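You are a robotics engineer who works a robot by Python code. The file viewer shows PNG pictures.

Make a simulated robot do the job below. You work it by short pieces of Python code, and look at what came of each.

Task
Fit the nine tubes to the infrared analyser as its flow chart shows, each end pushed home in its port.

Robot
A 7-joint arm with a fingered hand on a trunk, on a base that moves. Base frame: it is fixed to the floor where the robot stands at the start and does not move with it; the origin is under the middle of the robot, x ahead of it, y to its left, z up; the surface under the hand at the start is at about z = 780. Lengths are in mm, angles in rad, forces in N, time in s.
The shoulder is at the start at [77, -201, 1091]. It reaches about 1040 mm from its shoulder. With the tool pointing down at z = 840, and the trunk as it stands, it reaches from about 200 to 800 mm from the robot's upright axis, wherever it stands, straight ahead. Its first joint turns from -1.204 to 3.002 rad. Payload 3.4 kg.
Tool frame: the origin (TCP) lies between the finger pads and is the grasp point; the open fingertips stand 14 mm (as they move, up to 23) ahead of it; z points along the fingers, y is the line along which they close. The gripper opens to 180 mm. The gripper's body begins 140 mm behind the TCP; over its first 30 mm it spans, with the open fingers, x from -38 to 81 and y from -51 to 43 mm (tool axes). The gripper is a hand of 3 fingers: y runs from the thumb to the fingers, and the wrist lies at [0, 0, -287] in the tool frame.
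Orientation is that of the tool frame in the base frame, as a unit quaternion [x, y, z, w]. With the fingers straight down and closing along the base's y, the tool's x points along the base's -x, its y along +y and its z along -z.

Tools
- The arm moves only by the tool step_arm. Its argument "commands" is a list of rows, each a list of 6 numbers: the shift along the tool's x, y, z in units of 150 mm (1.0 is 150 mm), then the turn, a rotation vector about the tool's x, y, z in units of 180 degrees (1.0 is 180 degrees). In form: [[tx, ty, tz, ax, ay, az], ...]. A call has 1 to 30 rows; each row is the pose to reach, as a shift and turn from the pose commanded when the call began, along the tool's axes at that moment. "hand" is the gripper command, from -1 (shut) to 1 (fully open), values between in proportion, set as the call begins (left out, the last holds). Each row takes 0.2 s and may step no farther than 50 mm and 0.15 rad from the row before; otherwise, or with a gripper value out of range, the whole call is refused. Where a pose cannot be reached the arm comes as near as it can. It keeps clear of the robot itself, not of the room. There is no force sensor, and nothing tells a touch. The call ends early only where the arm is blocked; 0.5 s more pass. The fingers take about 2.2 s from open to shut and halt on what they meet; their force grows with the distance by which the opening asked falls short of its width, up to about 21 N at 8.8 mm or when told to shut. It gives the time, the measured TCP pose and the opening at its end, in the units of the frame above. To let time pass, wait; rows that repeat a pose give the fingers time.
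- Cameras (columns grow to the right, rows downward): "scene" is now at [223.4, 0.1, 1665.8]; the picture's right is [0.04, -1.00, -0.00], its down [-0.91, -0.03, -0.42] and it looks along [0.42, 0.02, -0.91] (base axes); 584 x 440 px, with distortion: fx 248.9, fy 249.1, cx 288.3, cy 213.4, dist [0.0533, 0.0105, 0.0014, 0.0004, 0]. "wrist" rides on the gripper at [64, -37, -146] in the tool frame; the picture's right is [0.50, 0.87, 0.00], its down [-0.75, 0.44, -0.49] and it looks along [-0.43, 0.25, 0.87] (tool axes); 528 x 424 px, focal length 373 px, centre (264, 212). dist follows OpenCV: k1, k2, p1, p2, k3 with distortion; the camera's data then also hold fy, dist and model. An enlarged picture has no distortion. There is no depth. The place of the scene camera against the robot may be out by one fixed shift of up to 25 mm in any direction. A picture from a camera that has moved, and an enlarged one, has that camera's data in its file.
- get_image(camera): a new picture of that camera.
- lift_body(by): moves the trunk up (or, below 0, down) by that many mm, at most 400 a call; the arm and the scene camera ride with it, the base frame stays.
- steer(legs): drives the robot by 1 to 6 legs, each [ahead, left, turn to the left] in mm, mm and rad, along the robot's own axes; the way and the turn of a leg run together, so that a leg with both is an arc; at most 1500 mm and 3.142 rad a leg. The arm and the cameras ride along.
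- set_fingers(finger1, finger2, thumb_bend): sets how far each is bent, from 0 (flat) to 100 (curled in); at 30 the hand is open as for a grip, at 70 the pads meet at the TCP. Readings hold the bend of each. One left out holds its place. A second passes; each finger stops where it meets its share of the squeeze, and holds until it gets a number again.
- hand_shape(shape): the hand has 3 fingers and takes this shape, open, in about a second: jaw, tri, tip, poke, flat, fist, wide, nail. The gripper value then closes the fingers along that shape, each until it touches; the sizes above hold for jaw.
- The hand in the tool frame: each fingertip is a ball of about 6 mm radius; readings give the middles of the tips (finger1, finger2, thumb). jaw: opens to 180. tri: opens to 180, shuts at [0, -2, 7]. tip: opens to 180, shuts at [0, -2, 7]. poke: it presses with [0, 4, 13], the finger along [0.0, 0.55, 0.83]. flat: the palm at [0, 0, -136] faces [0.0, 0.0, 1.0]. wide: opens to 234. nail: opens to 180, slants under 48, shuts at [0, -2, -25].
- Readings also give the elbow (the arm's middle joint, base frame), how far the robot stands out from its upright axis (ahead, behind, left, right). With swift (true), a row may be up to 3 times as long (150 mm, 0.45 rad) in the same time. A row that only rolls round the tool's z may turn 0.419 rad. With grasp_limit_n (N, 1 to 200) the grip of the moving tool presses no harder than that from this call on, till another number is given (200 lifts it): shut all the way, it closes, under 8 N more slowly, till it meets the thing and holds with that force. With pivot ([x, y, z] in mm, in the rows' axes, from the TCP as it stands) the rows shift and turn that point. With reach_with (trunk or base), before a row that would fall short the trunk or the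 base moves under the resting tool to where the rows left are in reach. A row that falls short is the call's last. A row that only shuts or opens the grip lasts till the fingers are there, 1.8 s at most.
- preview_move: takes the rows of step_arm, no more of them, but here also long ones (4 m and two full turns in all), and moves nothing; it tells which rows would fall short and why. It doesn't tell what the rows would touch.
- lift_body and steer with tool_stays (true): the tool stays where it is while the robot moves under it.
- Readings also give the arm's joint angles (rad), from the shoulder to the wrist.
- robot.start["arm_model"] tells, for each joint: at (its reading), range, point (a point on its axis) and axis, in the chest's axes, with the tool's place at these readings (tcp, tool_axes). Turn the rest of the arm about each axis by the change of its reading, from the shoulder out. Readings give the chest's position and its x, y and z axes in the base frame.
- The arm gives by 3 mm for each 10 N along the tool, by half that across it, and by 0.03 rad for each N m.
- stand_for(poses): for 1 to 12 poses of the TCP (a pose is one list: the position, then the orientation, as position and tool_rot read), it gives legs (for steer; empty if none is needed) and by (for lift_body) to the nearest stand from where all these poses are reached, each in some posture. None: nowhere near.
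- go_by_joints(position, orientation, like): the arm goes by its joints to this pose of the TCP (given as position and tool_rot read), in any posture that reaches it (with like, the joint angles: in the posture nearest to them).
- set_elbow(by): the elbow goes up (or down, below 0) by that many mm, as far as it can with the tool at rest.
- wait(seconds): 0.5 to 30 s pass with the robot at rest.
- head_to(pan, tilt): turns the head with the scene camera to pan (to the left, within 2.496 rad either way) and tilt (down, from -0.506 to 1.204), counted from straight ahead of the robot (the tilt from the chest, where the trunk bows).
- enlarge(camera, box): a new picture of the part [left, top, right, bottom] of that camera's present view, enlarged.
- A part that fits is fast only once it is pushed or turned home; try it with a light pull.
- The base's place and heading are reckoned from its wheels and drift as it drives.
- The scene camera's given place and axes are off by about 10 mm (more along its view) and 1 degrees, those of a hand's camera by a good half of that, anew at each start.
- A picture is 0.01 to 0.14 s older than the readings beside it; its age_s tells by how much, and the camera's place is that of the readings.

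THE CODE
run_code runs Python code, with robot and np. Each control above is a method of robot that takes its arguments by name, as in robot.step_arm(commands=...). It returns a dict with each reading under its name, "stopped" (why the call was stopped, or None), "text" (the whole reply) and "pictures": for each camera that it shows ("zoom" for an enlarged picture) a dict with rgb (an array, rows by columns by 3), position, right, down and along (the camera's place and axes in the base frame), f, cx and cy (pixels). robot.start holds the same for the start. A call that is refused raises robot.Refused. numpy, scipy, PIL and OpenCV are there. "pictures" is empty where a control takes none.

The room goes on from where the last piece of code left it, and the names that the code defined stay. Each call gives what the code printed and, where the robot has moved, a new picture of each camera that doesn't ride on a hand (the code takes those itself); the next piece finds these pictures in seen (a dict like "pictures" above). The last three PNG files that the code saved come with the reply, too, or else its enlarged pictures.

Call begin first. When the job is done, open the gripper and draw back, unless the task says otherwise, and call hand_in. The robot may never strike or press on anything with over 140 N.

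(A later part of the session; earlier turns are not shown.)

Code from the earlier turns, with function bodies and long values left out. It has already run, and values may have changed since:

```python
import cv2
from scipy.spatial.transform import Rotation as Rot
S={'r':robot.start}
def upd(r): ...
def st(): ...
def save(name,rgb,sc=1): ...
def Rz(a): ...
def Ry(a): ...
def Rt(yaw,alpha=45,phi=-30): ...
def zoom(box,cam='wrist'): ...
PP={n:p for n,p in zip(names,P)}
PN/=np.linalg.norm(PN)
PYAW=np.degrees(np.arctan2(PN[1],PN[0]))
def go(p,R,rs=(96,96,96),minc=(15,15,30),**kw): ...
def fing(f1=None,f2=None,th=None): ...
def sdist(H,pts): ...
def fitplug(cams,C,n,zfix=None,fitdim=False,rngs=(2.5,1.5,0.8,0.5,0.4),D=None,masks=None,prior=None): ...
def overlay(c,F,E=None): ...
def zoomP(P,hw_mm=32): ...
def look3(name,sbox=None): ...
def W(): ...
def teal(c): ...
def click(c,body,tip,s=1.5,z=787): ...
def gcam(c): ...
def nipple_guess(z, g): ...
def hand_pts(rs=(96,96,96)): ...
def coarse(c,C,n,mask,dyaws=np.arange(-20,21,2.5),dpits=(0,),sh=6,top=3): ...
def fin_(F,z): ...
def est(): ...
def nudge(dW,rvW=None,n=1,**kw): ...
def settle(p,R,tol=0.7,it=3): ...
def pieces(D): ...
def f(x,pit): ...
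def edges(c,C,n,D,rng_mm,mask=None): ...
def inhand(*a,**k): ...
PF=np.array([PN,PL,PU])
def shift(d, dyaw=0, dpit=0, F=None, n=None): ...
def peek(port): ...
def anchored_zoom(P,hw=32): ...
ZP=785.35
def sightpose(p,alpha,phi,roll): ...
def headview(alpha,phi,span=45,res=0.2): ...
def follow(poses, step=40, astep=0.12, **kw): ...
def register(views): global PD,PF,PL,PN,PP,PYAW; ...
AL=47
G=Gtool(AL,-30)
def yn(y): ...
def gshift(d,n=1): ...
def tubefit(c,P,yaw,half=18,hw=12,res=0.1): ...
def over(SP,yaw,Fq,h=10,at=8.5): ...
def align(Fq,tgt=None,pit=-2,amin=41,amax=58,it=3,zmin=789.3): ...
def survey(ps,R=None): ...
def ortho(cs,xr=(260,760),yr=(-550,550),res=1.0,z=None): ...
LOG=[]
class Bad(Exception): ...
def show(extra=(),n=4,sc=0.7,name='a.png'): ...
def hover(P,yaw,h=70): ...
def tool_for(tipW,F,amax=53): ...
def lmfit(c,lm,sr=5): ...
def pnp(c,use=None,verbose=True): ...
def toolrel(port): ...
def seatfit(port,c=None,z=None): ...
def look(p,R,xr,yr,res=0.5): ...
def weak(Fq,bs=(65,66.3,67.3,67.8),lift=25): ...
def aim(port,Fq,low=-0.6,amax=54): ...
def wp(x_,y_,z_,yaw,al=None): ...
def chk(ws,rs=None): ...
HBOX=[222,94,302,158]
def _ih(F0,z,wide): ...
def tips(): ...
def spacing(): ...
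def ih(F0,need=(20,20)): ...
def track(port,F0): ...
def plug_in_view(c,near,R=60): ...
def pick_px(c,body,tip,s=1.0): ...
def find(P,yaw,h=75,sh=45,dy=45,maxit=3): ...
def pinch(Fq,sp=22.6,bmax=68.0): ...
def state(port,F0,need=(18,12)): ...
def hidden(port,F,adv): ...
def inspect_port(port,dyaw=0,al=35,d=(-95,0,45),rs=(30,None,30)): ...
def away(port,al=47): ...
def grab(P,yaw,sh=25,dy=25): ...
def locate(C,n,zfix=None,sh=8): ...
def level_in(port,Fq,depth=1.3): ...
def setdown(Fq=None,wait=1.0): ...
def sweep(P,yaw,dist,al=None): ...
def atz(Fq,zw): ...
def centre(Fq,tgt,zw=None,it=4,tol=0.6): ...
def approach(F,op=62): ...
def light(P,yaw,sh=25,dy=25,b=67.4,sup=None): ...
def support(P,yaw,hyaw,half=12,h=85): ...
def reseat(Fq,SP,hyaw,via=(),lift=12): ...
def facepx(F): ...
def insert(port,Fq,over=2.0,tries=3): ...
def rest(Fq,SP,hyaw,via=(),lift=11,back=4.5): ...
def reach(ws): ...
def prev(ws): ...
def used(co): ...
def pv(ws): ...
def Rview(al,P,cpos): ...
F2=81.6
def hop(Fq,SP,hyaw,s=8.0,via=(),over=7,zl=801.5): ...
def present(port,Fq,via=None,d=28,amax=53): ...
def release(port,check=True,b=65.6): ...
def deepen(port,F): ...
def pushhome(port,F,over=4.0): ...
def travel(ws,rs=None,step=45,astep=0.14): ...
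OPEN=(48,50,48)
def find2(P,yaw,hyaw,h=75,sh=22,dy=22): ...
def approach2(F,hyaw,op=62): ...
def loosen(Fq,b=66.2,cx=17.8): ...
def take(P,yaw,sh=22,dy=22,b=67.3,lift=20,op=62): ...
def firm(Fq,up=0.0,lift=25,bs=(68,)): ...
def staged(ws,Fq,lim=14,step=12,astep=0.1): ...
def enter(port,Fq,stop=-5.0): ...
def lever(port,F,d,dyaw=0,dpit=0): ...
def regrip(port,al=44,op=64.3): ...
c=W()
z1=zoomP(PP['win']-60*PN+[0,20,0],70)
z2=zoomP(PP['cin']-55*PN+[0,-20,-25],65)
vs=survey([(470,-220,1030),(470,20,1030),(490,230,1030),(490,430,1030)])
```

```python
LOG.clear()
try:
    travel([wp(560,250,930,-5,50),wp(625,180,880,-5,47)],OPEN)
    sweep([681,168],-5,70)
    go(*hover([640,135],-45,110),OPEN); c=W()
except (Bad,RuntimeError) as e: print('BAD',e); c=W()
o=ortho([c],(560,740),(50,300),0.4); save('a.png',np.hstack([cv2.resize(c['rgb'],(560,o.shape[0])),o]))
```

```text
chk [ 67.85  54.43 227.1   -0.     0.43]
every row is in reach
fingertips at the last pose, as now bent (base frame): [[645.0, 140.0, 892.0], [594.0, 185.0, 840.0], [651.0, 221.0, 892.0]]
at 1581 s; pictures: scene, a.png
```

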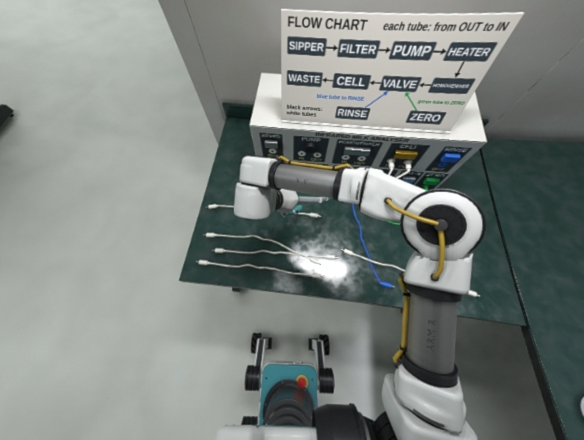

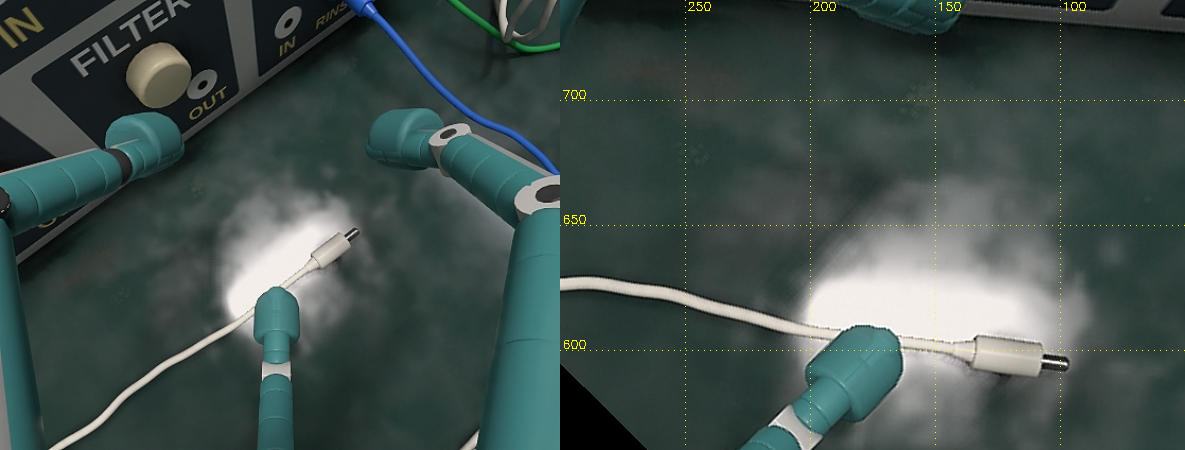

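```python
try:
    travel([hover([597,120],-97,85)],OPEN)
    Fq=take([597,120],-97,lift=10)
    Fq=staged([wp(590,165,803,-65),wp(605,220,808,-35),wp(645,275,818,-10)],Fq,lim=9)
except Bad as e: print('BAD',e); Fq=S['Fq']
z=zoom([190,150,350,270],'scene'); c=W(); show([c['rgb'],z['rgb']],n=4,sc=0.8)
```

```text
chk [47.48 44.78 46.48 -0.    0.03]
every row is in reach
fingertips at the last pose, as now bent (base frame): [[553.0, 123.0, 881.0], [604.0, 176.0, 826.0], [641.0, 112.0, 882.0]]
plug [597.63 121.75 785.01] yaw -98.0 pit -0.9 [[113, 44]]
ih C [16.35  0.71 -6.53] yaw -0.0 pit -0.0 [[35, 38]] tips mid [13.87  0.09  3.23] sp 41.3
ih C [16.65  0.72 -4.26] yaw 0.0 pit -0.0 [[41, 40]] tips mid [13.87  0.09  3.23] sp 41.3
  centred [16.72  0.72 -4.45]
  tcp [599.21 139.37 789.81]
ih C [16.66 -0.31 -4.72] yaw -0.5 pit -0.1 [[40, 40]] tips mid [10.22 -0.31 -1.82] sp 22.5
ih C [16.86  0.03 -4.98] yaw -0.8 pit 1.5 [[41, 30]] tips mid [10.22  0.54 -1.62] sp 20.9
ih C [17.55  0.05 -6.31] yaw -2.5 pit 3.2 [[41, 39]] tips mid [10.22  0.54 -1.62] sp 20.9
ih C [17.04 -0.04 -5.08] yaw -2.3 pit 3.5 [[41, 43]] tips mid [10.22  0.54 -1.62] sp 20.9
ih C [16.99 -0.09 -4.84] yaw -2.8 pit 4.8 [[41, 26]] tips mid [10.22  0.54 -1.62] sp 20.9
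at 1599 s; pictures: scene, a.png
```

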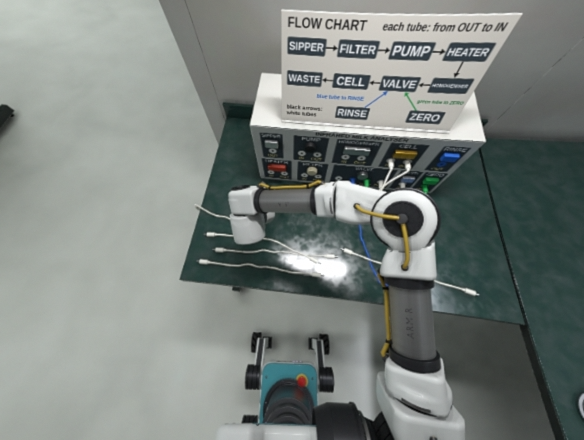

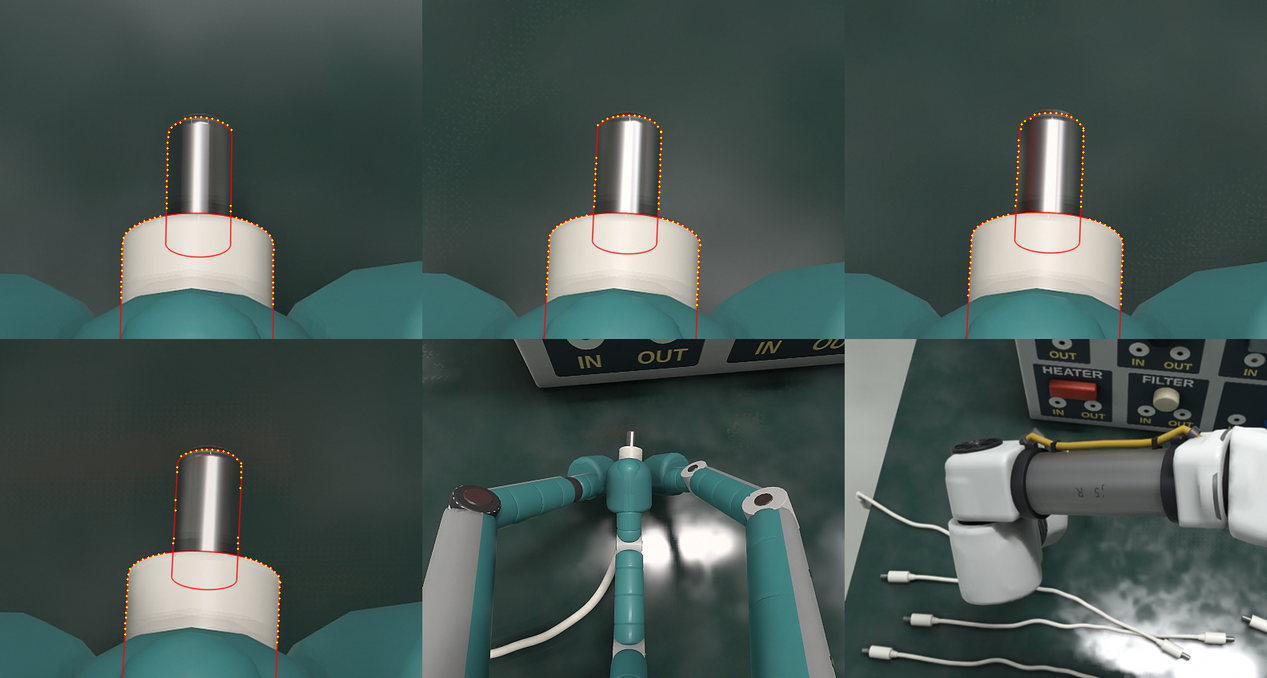

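```python
def fit(port,Fq,amax=53,d=16,via=None):
    Fq=present(port,Fq,via=via,amax=amax,d=d); S['Fq']=Fq; Fq=aim(port,Fq,low=0.0,amax=amax+1); S['Fq']=Fq
    return enter(port,Fq,-3.0)
try:
    Fq=fit('hein',Fq)
except Bad as e: print('BAD',e); Fq=S['Fq']
z=zoom([170,150,330,270],'scene'); c=W(); show([c['rgb'],z['rgb']],n=4,sc=0.8)
```

```text
[ 59.49  38.17 185.02   0.     0.56]
ih C [16.91 -0.07 -4.47] yaw -3.0 pit 6.6 [[43, 43]] tips mid [10.22  0.54 -1.62] sp 20.9
   tip rel [-16.06  -0.18   1.94] ang [-0.16  2.11] marks 3 [-0.24  0.68  0.14]
ih C [16.9  -0.08 -4.37] yaw -3.0 pit 7.0 [[43, 44]] tips mid [10.22  0.54 -1.62] sp 20.9
   tip rel [-11.56   0.37   1.28] ang [-0.32  0.46] marks 2 [ 0.59 -0.19  0.4 ]
ih C [16.87 -0.09 -4.35] yaw -3.0 pit 7.0 [[43, 47]] tips mid [10.22  0.54 -1.62] sp 20.9
   tip rel [-5.17  0.08  0.06] ang [-0.18  0.39] marks 2 [-0.95  0.42  0.07]
ih C [16.85 -0.08 -4.3 ] yaw -3.1 pit 6.8 [[43, 47]] tips mid [10.22  0.54 -1.62] sp 20.9
   tip rel [-3.18  0.41  0.14] ang [-0.25  0.23] marks 2 [-0.39 -0.15  0.53]
face [-12.92   0.8   -0.23] ang [-0.25  0.76] tool [-42.26   0.09   5.91] C [16.92 -0.08 -4.42] [[43, 42]] 3
face [-11.62   0.34  -0.65] ang [-0.38  1.01] tool [-40.95  -0.31   5.42] C [16.91 -0.08 -4.4 ] [[43, 38]] 3
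face [-10.48   0.13  -0.67] ang [-0.72  2.22] tool [-39.74  -0.39   4.86] C [16.82 -0.12 -4.13] [[42, 30]] 3
face [-8.35 -0.16 -0.4 ] ang [-0.63  2.19] tool [-37.71  -0.73   5.36] C [16.94 -0.09 -4.36] [[43, 21]] 2
face [-7.58  0.11 -0.16] ang [-0.78  2.31] tool [-36.86  -0.43   5.3 ] C [16.84 -0.09 -4.11] [[41, 15]] 2
face [-5.46 -0.39 -0.27] ang [-0.42  1.9 ] tool [-34.76  -1.04   5.47] C [16.86 -0.07 -4.27] [[43, 6]] 2
face [-4.37 -0.37 -0.27] ang [0.18 2.59] tool [-33.62  -1.23   5.11] C [16.81  0.01 -4.07] [[42, 4]] 2
face [-3.18 -0.39  0.27] ang [0.09 4.33] tool [-32.56  -1.24   6.02] C [17.04  0.   -4.84] [[39, 0]] 2
at 1609 s; pictures: scene, a.png
```

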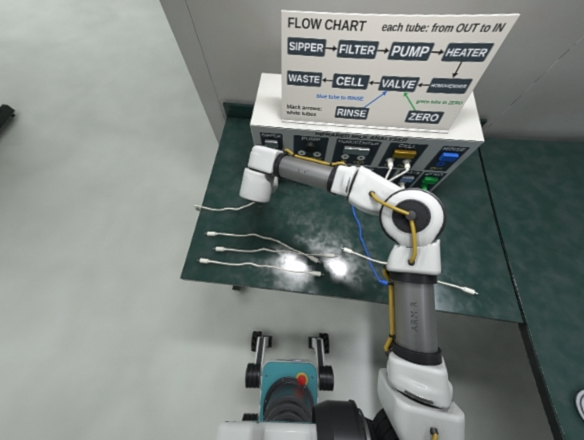

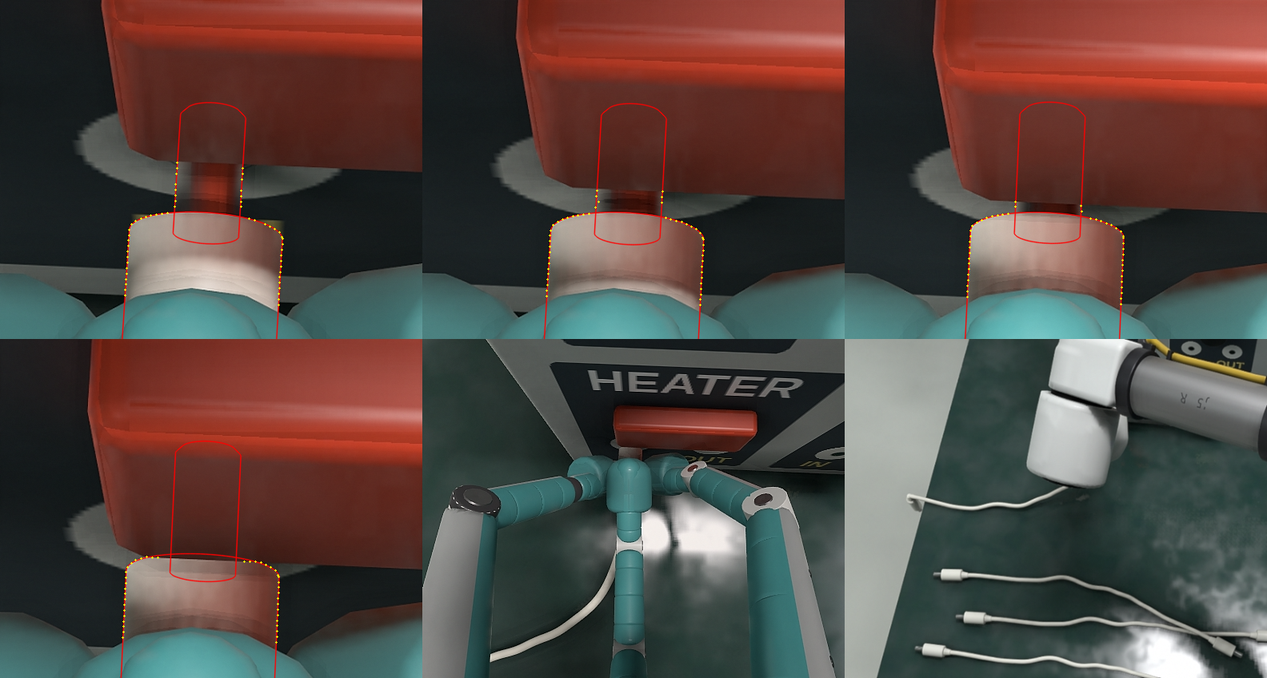

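```python
def deepen(port,F,al=45):
    tgt=np.array([16.5,0.0,-2.0])
    shift([max(-F['face'][0]-0.8,0),0,0],n=2); fing(65.3,None,65.3)
    RG=Rz(PYAW)@Ry(al-AL); R=RG@G.T; n0=RG.T@PN; p=PP[port]-13.8*PN-RG@tgt
    pe,Re=est(); d=p+PF.T@np.array([-0.8,0,0.8])-pe; nudge(d,Rot.from_matrix(R@Re.T).as_rotvec(),n=4)
    F=track(port,dict(C=tgt+[0.5,0,-0.8],n=n0))
    for i in range(3):
        d=F['C']-tgt
        if np.abs(d).max()<0.9 or np.abs(d).max()>5: break
        gshift(d*0.85); F=track(port,dict(C=tgt,n=F['n']))
    if np.abs(F['C']-tgt).max()>2: raise Bad('regrip off')
    for b in(66.4,68): fing(b,None,b)
    return track(port,dict(C=F['C']-[0.8,0,0],n=F['n']))
try:
    F=deepen('hein',Fq); F=pushhome('hein',F); F=release('hein')
except Bad as e: print('BAD',e)
c=W(); show([c['rgb']],n=5,sc=0.8)
```

```text
face [-0.32  0.1  -0.6 ] ang [-2.8   1.04] tool [-29.68   0.99   1.53] C [16.25 -0.36 -2.86] [[42, 1]] 1
face [-0.71 -0.04 -0.48] ang [-1.12  2.3 ] tool [-29.96   1.14   2.75] C [16.08 -1.05 -4.26] [[39, 0]] 2
face [-6.41 -0.89 13.11] ang [2.22 1.71] tool [-27.84  -0.02   2.51] C [ 8.7  -1.4   9.95] [[25, 0]] 1
face [-6.49 -0.95 12.4 ] ang [-3.15  1.51] tool [-28.15   0.13   3.01] C [ 8.91 -0.38  8.77] [[27, 0]] 1
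[ 10.24 -10.42  -1.52  10.58  11.44  -2.85]
hein seat: face [-0.35 -0.01  0.06] ang [-0.13  0.12] [[138, 0]] marks 5
at 1622 s; pictures: scene, a.png
```

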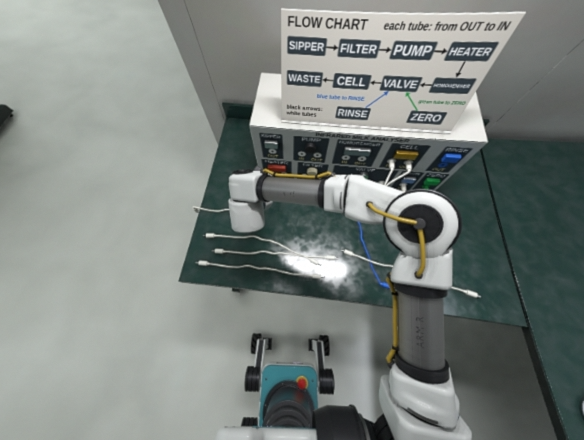

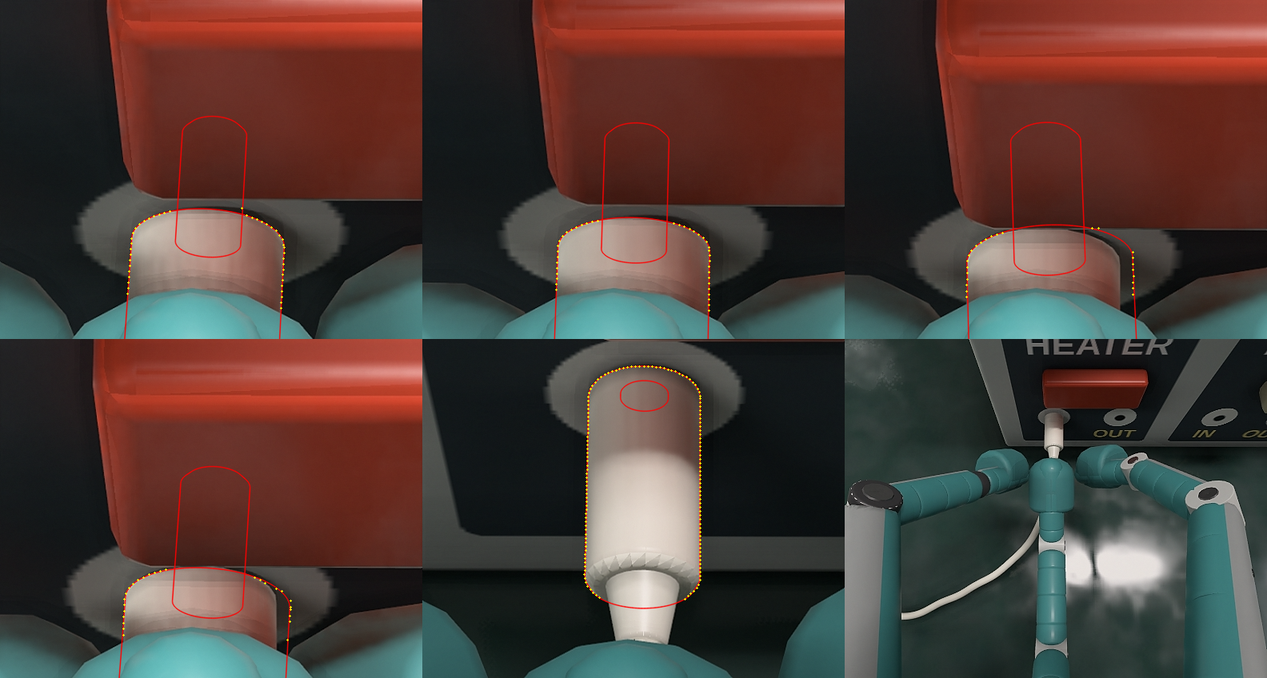

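```python
def pushhome(port,F,over=4.0):
    rem=np.clip(-F['face'][0]-0.4,0,2.5)+over; k=int(np.ceil(rem/1.35))
    for i in range(k): shift([rem/k,0,0])
    LOG.append(zoom(HBOX)['rgb']); print(tips().ravel()); return F
away('hein'); LOG.clear()
travel([wp(560,90,870,-5,47)],OPEN); fing(60,F2,60); fing(67.3,None,67.3)
def capedge():
    z=zoom([200,115,330,220]); hsv=cv2.cvtColor(z['rgb'],cv2.COLOR_RGB2HSV).astype(int); m=(hsv[...,0]>82)&(hsv[...,0]<97)&(hsv[...,1]>70)&(hsv[...,2]>70)
    m=cv2.morphologyEx(m.astype(np.uint8),cv2.MORPH_OPEN,np.ones((5,5)))>0
    return np.array([m[:,a:b].argmax(0).mean() for a,b in[(40,130),(235,290),(400,490)]])/9.3,z['rgb']
for al in(47,40):
    p=np.array([560,90,793.]); follow([(p+[0,0,5],Rt(-5,al))],step=20); settle(p,Rt(-5,al)); e0,im0=capedge()
    for i in range(9):
        nudge([0,0,-0.9]); e,im=capedge(); print(al,'z %.1f'%est()[0][2],(e-e0).round(2),tips()[:,[0,2]].ravel().round(1))
        if np.abs(e-e0).max()>0.7: break
    LOG.append(im0); LOG.append(im); nudge([0,0,15],n=2)
show([],n=4,sc=0.6)
```

```text
chk [102.67  44.43 231.71  -0.     0.3 ]
every row is in reach
fingertips at the last pose, as now bent (base frame): [[577.0, 47.0, 881.0], [534.0, 92.0, 836.0], [585.0, 128.0, 882.0]]
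47 z 793.2 [0. 0. 0.] [ 9.2 -0.   9.8 -0.3]
47 z 792.4 [-0.01 -0.02 -0.01] [ 9.2 -0.   9.8 -0.3]
47 z 792.4 [ 0. -0.  0.] [ 9.2 -0.   9.8 -0.3]
47 z 790.4 [-0.01 -0.02 -0.02] [ 9.2 -0.   9.8 -0.3]
47 z 789.4 [-0.01 -0.02 -0.02] [ 9.2 -0.   9.8 -0.3]
47 z 788.5 [ 0.01  0.01 -0.1 ] [10.1 -0.6  9.8 -0.3]
47 z 788.2 [-0.01 -0.02 -0.34] [10.1 -0.6  9.8 -0.3]
47 z 788.9 [ 0.    0.   -0.49] [10.3 -1.2  9.8 -0.3]
47 z 789.0 [0.01 0.01 0.08] [10.2 -1.   9.8 -0.3]
40 z 791.5 [0.   0.01 0.  ] [ 9.3 -0.7  9.8 -0.3]
40 z 792.0 [0.01 0.01 0.  ] [ 9.3 -0.7  9.8 -0.3]
40 z 789.9 [0.   0.02 0.  ] [ 9.3 -0.7  9.8 -0.3]
40 z 789.9 [0. 0. 0.] [ 9.3 -0.7  9.8 -0.3]
40 z 788.6 [0.01 0.02 0.  ] [ 9.3 -0.7  9.8 -0.3]
40 z 787.4 [0.01 0.02 0.  ] [ 9.3 -0.7  9.8 -0.3]
40 z 787.3 [0.   0.01 0.  ] [ 9.3 -0.7  9.8 -0.3]
40 z 787.3 [ 0.01  0.03 -0.13] [10.  -0.2  9.8 -0.3]
40 z 785.8 [ 0.01  0.03 -0.68] [10.  -0.2  9.8 -0.3]
at 1646 s; pictures: scene, a.png
```

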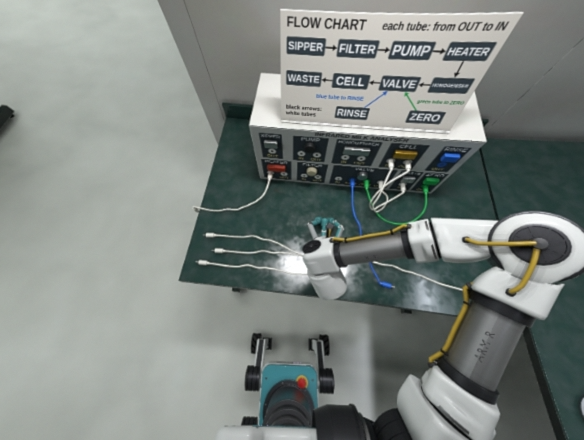

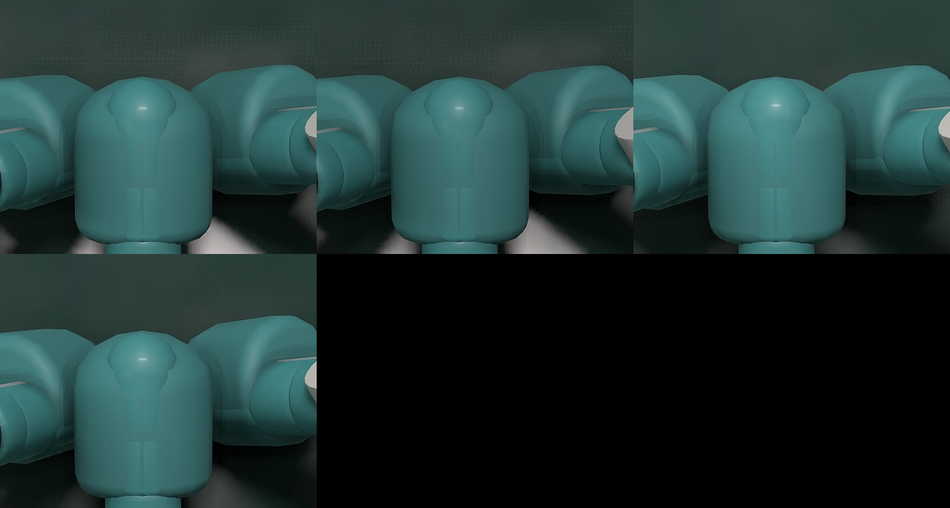

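```python
GC=np.array([17.2,0.2,-4.2])
def putdown(wait=1.0):
    nudge([0,0,790.6-est()[0][2]],n=2); fing(62.5,None,62.5); upd(robot.wait(seconds=wait)); nudge([0,0,40],n=3); fing(52,None,52); nudge([0,0,40],n=2); fing(48,50,48)
try:
    fing(52,None,52); nudge([0,0,70],n=3); fing(48,50,48)
    travel([wp(500,90,890,-50),hover([446,72],-90,85)],OPEN)
    Fq=take([446,72],-90,lift=3,op=63)
    follow([wp(490,86,793,-78)],step=8,astep=0.06); Fq=ih(Fq,need=(15,8)); putdown()
    go(*hover([429,122],-115,100),OPEN); c=W()
except Bad as e: print('BAD',e); c=W()
show([c['rgb']],n=2,sc=0.9)
```

```text
chk [135.45  44.78 217.28  -0.     0.19]
every row is in reach
fingertips at the last pose, as now bent (base frame): [[397.0, 71.0, 885.0], [446.0, 123.0, 834.0], [494.0, 70.0, 884.0]]
plug [447.15  70.75 785.59] yaw -91.6 pit -0.3 [[124, 37]]
ih C [17.16 -0.3  -5.35] yaw -0.0 pit -0.2 [[40, 34]] tips mid [13.44 -0.22  2.42] sp 38.4
  centred [16.78 -0.31 -4.36]
  tcp [447.76  88.53 789.73]
ih C [16.8  -0.25 -5.61] yaw -1.1 pit -0.1 [[38, 32]] tips mid [10.03 -0.24 -1.65] sp 23.1
ih C [16.58 -0.58 -5.81] yaw -5.3 pit 1.2 [[37, 36]] tips mid [ 9.53  0.3  -1.16] sp 22.1
ih C [16.73 -0.42 -6.36] yaw -3.5 pit 1.2 [[37, 41]] tips mid [ 9.53  0.3  -1.16] sp 22.1
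at 1673 s; pictures: scene, a.png
```

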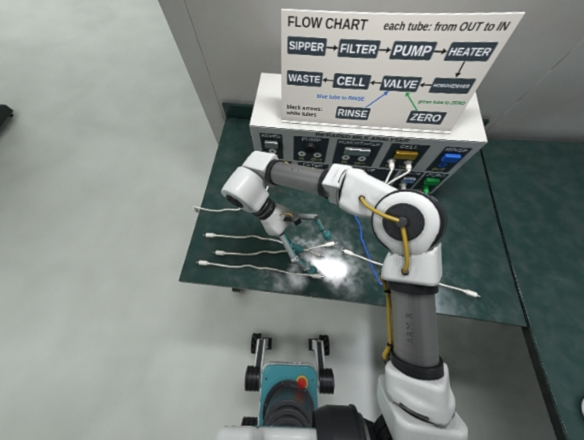

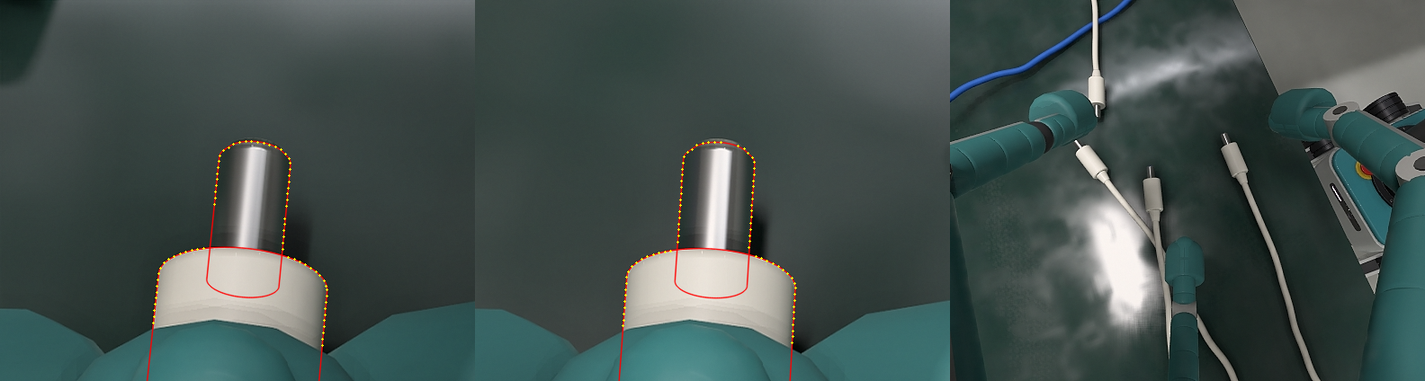

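```python
o=ortho([c],(370,540),(30,230),0.33); F=locate([452,120,ZP],yn(-113),sh=12); save('a.png',np.hstack([cv2.resize(F['im'],(640,o.shape[0])),o]))
```

```text
plug [457.73 118.17 785.22] yaw -107.7 pit -1.6 [[124, 38]]
at 1673 s; pictures: a.png
```

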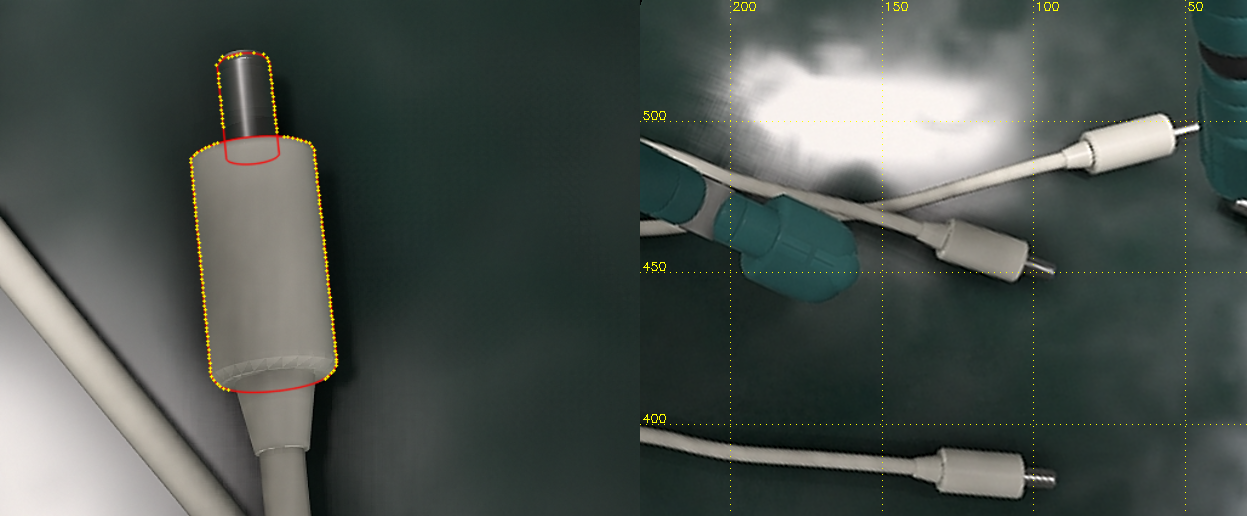

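```python
try:
    Fq=take([457.7,118.2],-108,lift=12,op=59.7)
except Bad as e: print('BAD',e)
c=W(); show([c['rgb']],n=3,sc=0.8)
```

```text
plug [458.07 117.51 785.76] yaw -107.6 pit -2.1 [[123, 33]]
ih C [17.42 -0.16 -5.47] yaw -0.2 pit -1.5 [[38, 25]] tips mid [15.84 -0.13  5.34] sp 53.7
ih C [17.25  0.2  -3.37] yaw -0.2 pit -1.1 [[41, 20]] tips mid [15.84 -0.13  5.34] sp 53.7
ih C [17.35  0.19 -3.91] yaw -0.2 pit -1.3 [[41, 22]] tips mid [15.84 -0.13  5.34] sp 53.7
ih C [16.82  0.12 -3.27] yaw -0.3 pit -0.9 [[40, 25]] tips mid [15.84 -0.13  5.34] sp 53.7
ih C [16.72  0.14 -3.07] yaw -0.3 pit -1.4 [[40, 30]] tips mid [15.84 -0.13  5.34] sp 53.7
  centred [16.84  0.14 -3.37]
  tcp [462.71 133.92 788.8 ]
ih C [17.01  1.49 -4.45] yaw 2.1 pit -0.6 [[39, 22]] tips mid [10.97  1.67 -1.05] sp 26.3
ih C [17.06  0.84 -4.96] yaw 1.2 pit 4.6 [[37, 26]] tips mid [10.43 -0.58 -0.33] sp 22.7
at 1684 s; pictures: scene, a.png
```

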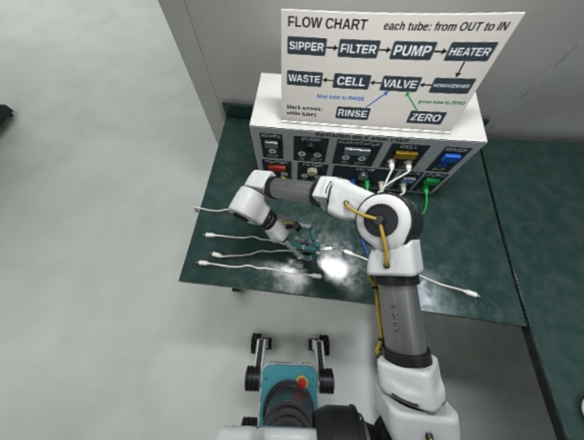

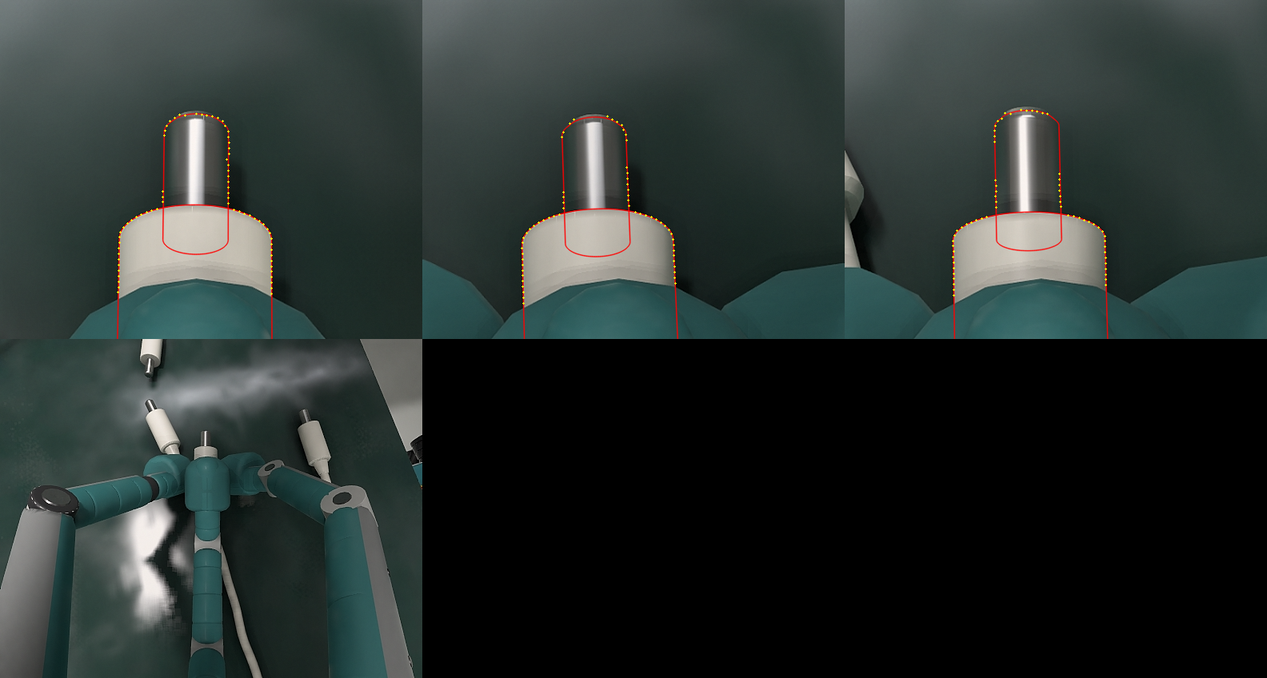

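```python
try:
    Fq=staged([wp(510,130,806,-92),wp(570,105,803,-72),wp(620,125,803,-50)],Fq,lim=8)
except Bad as e: print('BAD',e); Fq=S['Fq']
z=zoom([170,160,370,310],'scene'); c=W(); show([c['rgb'],z['rgb']],n=1,sc=0.9)
```

```text
ih C [17.43  1.13 -5.39] yaw -1.1 pit 6.0 [[39, 44]] tips mid [11.22  1.88 -0.96] sp 22.1
ih C [17.44  1.1  -5.7 ] yaw -2.1 pit 5.3 [[38, 22]] tips mid [11.22  1.88 -0.96] sp 22.1
ih C [17.4   1.06 -5.59] yaw -2.5 pit 5.6 [[38, 32]] tips mid [11.22  1.88 -0.96] sp 22.1
at 1690 s; pictures: scene, a.png
```

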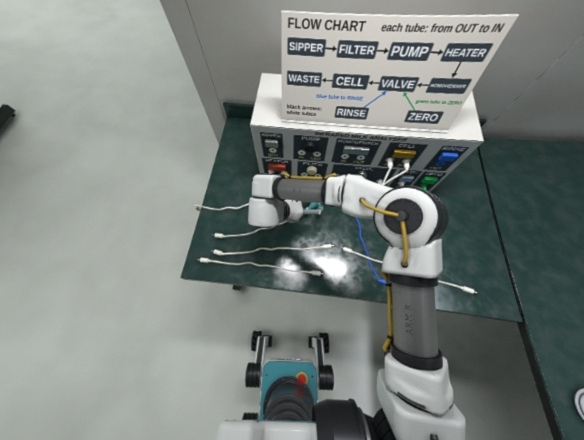

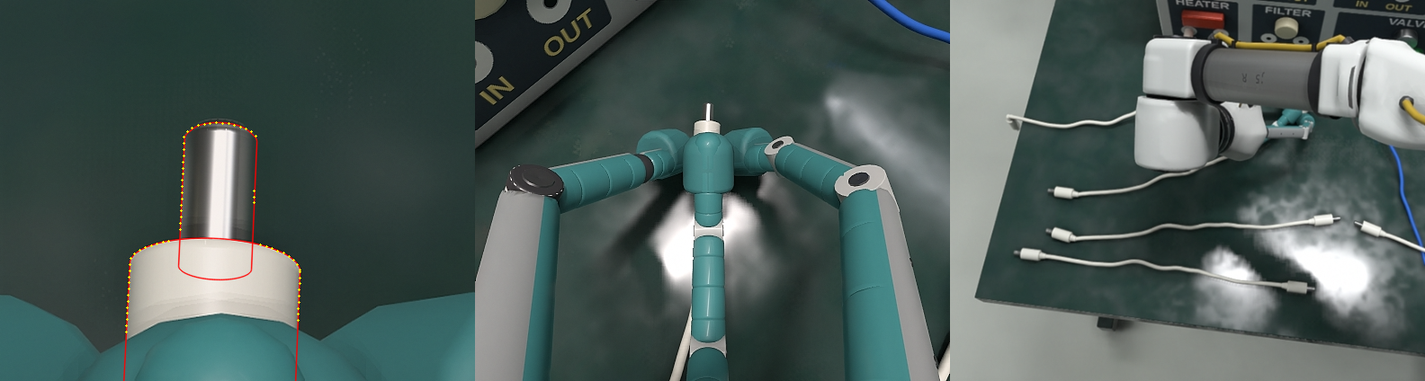

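```python
try:
    Fq=staged([wp(642,190,815,-22)],Fq,lim=9)
    Fq=fit('heout',Fq)
except Bad as e: print('BAD',e); Fq=S['Fq']
z=zoom([170,160,370,310],'scene'); c=W(); show([c['rgb'],z['rgb']],n=4,sc=0.8)
```

```text
ih C [17.48  1.   -5.39] yaw -3.2 pit 7.5 [[40, 48]] tips mid [10.74  1.89 -1.2 ] sp 22.1
[ 59.69  37.8  180.7    0.     0.64]
ih C [17.51  0.95 -5.05] yaw -4.6 pit 11.1 [[40, 47]] tips mid [10.74  1.89 -1.2 ] sp 22.1
   tip rel [-16.74   0.94   0.93] ang [-1.25  4.95] marks 4 [ 0.7   0.7  -0.25]
ih C [17.53  0.87 -4.9 ] yaw -5.3 pit 13.3 [[40, 46]] tips mid [10.74  1.89 -1.2 ] sp 22.1
   tip rel [-11.86  -0.26   0.89] ang [-0.9   6.58] marks 3 [-0.65  0.21  0.68]
ih C [17.54  0.82 -4.81] yaw -5.8 pit 15.1 [[41, 52]] tips mid [10.74  1.89 -1.2 ] sp 22.1
   tip rel [-4.08 -0.44  1.61] ang [-1.45  8.32] marks 3 [-0.28  0.11  0.64]
ih C [17.54  0.82 -4.79] yaw -5.8 pit 15.1 [[40, 50]] tips mid [10.74  1.89 -1.2 ] sp 22.1
   tip rel [-4.2   0.16  1.36] ang [-1.34  8.42] marks 3 [-0.15 -0.05  0.04]
ih C [17.54  0.82 -4.81] yaw -5.9 pit 15.0 [[41, 52]] tips mid [10.74  1.89 -1.2 ] sp 22.1
   tip rel [-2.83 -0.65  0.2 ] ang [-1.42  8.2 ] marks 3 [0.34 0.39 0.68]
ih C [17.53  0.82 -4.77] yaw -5.8 pit 15.1 [[40, 52]] tips mid [10.74  1.89 -1.2 ] sp 22.1
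   tip rel [-2.88 -0.24  0.19] ang [-1.36  8.3 ] marks 3 [0.32 0.41 0.68]
BAD angle
at 1698 s; pictures: scene, a.png
```

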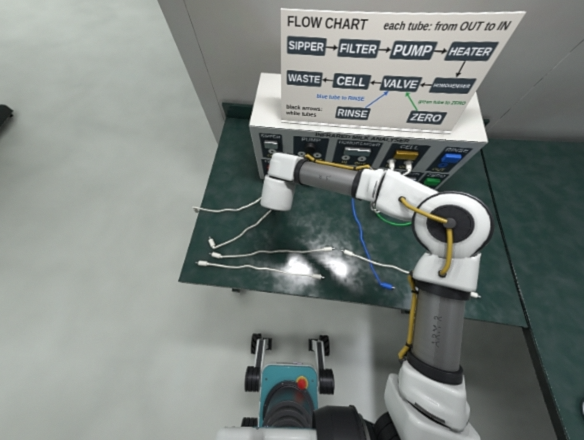

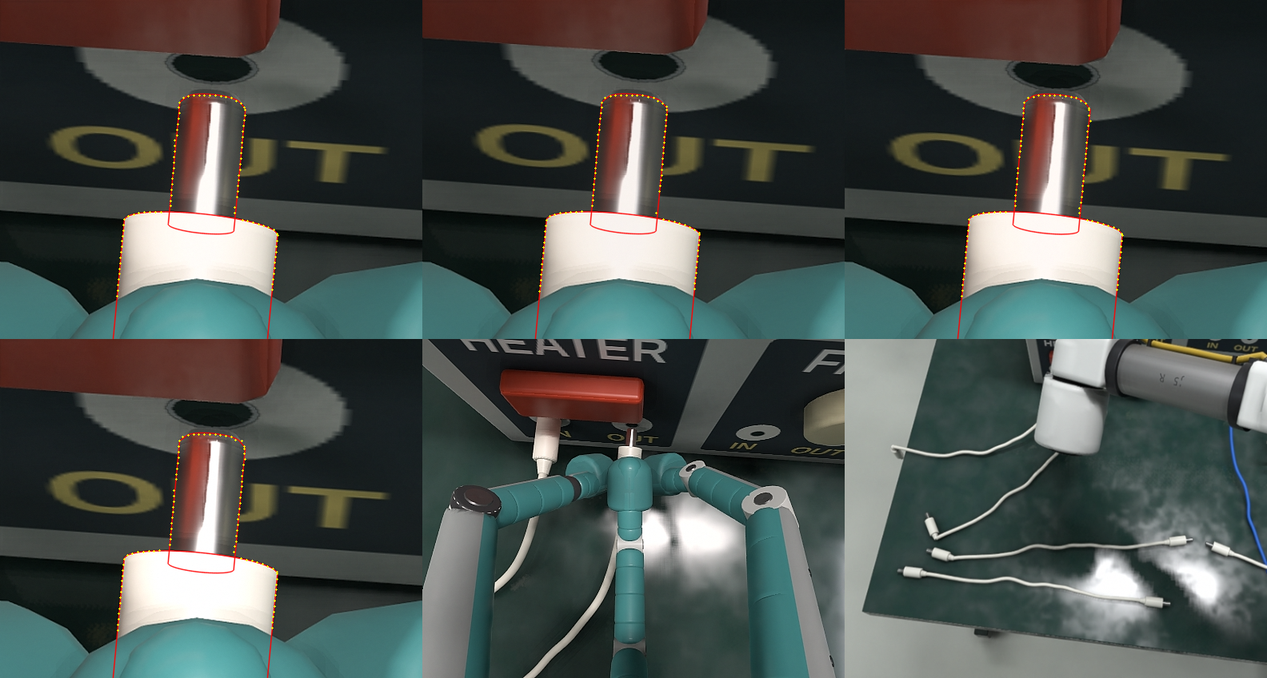

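```python
def enter(port,Fq,stop=-5.0):
    if abs(Fq['ang'][1])>13 or abs(Fq['ang'][0])>5: raise Bad('angle')
    u0=facepx(Fq); face=Fq['rel'][0]-11.55; step=min(2.0,max(0.8,-12.3-face)); zt=max(0,0.07*Fq['ang'][1])
    for i in range(18):
        cl=np.clip(-0.4*(Fq['rel'][1:]-[0,zt]),-0.4,0.4) if face<-11 else np.zeros(2)
        if face>-9.3: cl=np.clip(0.2*Fq['ang'],-0.7,1.5) if face<-4.5 else np.zeros(2)
        shift([step,*cl]); F=track(port,Fq)
        if F['inl'][0][0]<15 or np.abs(F['C']-Fq['C']).max()>3.5:
            if face>-6.5: Fq['face'][0]=face+step; break
            raise Bad('weak track')
        S['Fq']=Fq=F; face=F['face'][0]; slip=(facepx(F)-u0)[1]/13.5
        if slip>0.9 and face<-9.0: raise Bad('contact at entry')
        if face>stop-0.5: break
        step=1.1 if face<-9.3 or F['ang'][1]>4 else min(1.7,stop-face)
    return Fq
try:
    Fq=enter('heout',Fq,-3.5)
    F=deepen('heout',Fq); F=pushhome('heout',F); F=release('heout'); seatfit('hein')
except Bad as e: print('BAD',e); Fq=S['Fq']
c=W(); show([c['rgb']],n=5,sc=0.8)
```

```text
face [-12.44   0.46  -1.48] ang [-1.33  8.38] tool [-42.1   -1.39   3.48] C [17.56  0.81 -4.83] [[41, 51]] 3
face [-11.61   0.83  -1.42] ang [-1.31  8.53] tool [-41.27  -1.02   3.5 ] C [17.56  0.81 -4.83] [[41, 44]] 3
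face [-10.41   0.78  -1.63] ang [-2.07  8.6 ] tool [-40.01  -0.8    3.31] C [17.51  0.73 -4.88] [[40, 35]] 2
face [-9.25  0.17 -1.29] ang [-1.57  8.75] tool [-38.89  -1.61   3.59] C [17.54  0.8  -4.85] [[41, 31]] 2
face [-8.23 -0.15 -1.05] ang [-0.39  6.32] tool [-37.92  -2.36   4.96] C [17.6   0.96 -5.45] [[40, 23]] 3
face [-7.08 -0.03 -0.7 ] ang [-0.59  4.39] tool [-36.69  -2.16   5.79] C [17.48  0.93 -5.48] [[39, 15]] 3
face [-6.17  0.11 -0.22] ang [-1.03  2.68] tool [-35.69  -1.86   6.95] C [17.4   0.87 -5.8 ] [[39, 11]] 3
face [-5.12 -0.11  0.05] ang [0.02 1.63] tool [-34.57  -2.45   7.59] C [17.35  1.01 -5.94] [[37, 4]] 3
face [-3.   -0.05  0.3 ] ang [-0.26  1.18] tool [-32.39  -2.21   8.33] C [17.32  0.9  -6.33] [[31, 0]] 3
face [-0.57  0.12 -0.34] ang [-1.32  2.41] tool [-31.9    0.32   1.47] C [18.19 -0.04 -3.04] [[45, 0]] 2
face [-0.55  0.14 -0.23] ang [-1.28  3.11] tool [-31.14  -0.35   1.05] C [17.48  0.64 -2.65] [[42, 0]] 2
face [-0.44  0.15 -0.38] ang [-1.25  3.47] tool [-30.21   0.67   0.49] C [16.68 -0.38 -2.28] [[41, 0]] 2
face [-0.51  0.01 -0.47] ang [-0.34  3.83] tool [-29.69   0.88   1.06] C [16.05 -0.91 -3.02] [[38, 0]] 2
[  8.73 -12.63  -2.79   8.9    9.19  -2.1 ]
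heout seat: face [-0.26  0.1   0.1 ] ang [-0.08  0.23] [[139, 0]] marks 4
hein seat: face [-0.23  0.13  0.14] ang [-0.22  0.24] [[135, 0]] marks 4
at 1718 s; pictures: scene, a.png
```

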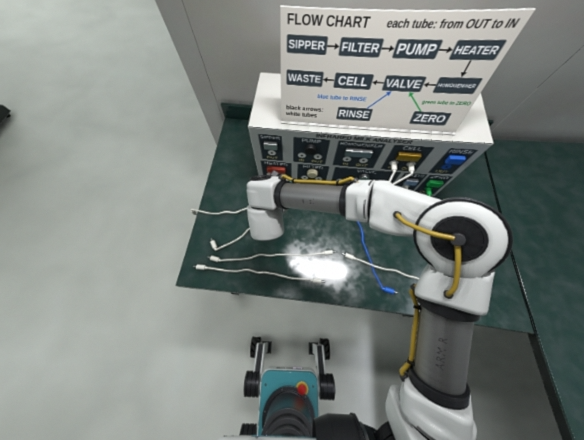

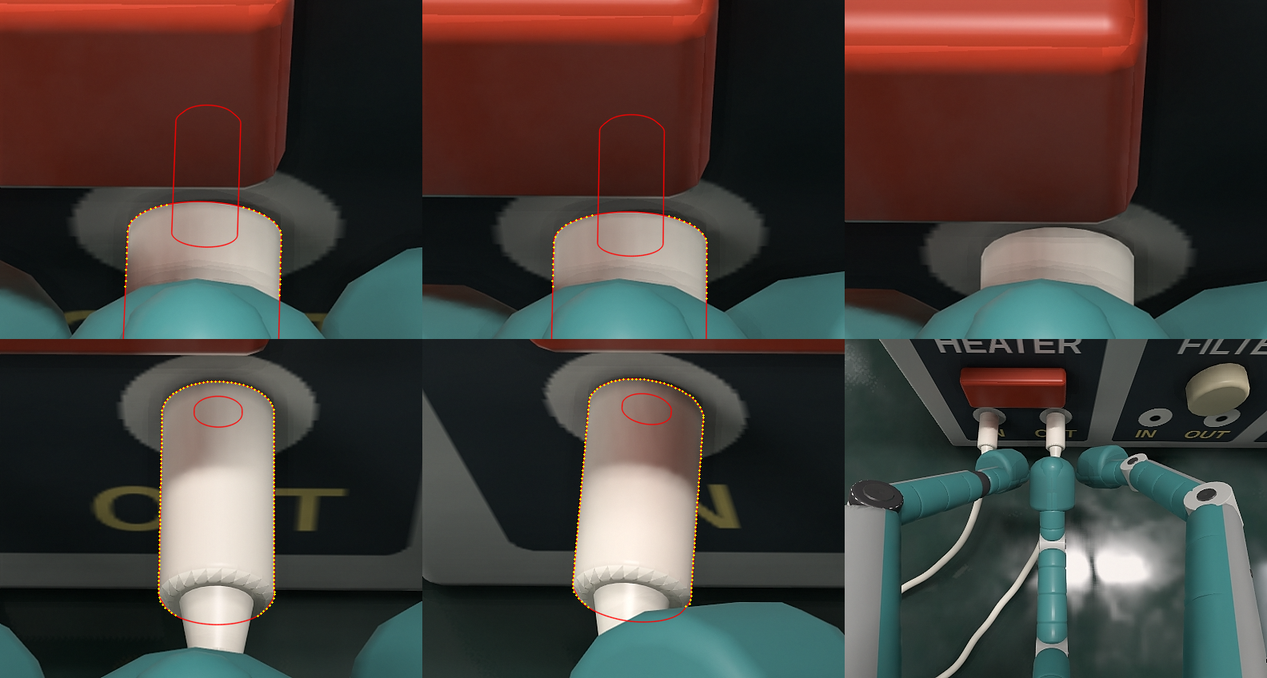

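```python
away('heout'); r=S['r']; print(r['trunk travel left (down, up)'],r['chest position'],r['chest axes'],r['robot x, y, heading'],r['stands out']); st()
vs=survey([(470,40,1030),(490,230,1030),(490,430,1030)])
save('a.png',ortho(vs,(300,730),(-150,600),0.6))
```

```text
[-154.0, 388.0] [35.6, 198.5, 1046.0] [[0.9627, 0.0064, -0.2706], [-0.0061, 1.0, 0.0022], [0.2707, -0.0005, 0.9627]] [-48.3, 202.2, 0.01] [695.0, 285.0, 267.0, 329.0]
t 1721.6 pos [608.4, 245.0, 944.6] q [0.888, -0.278, 0.357, -0.082] w 65.8 J [2.615, 0.222, -2.03, 1.799, -1.658, 1.183, 0.613] elbow [333.7, -54.8, 1297.6]
at 1727 s; pictures: scene, a.png
```

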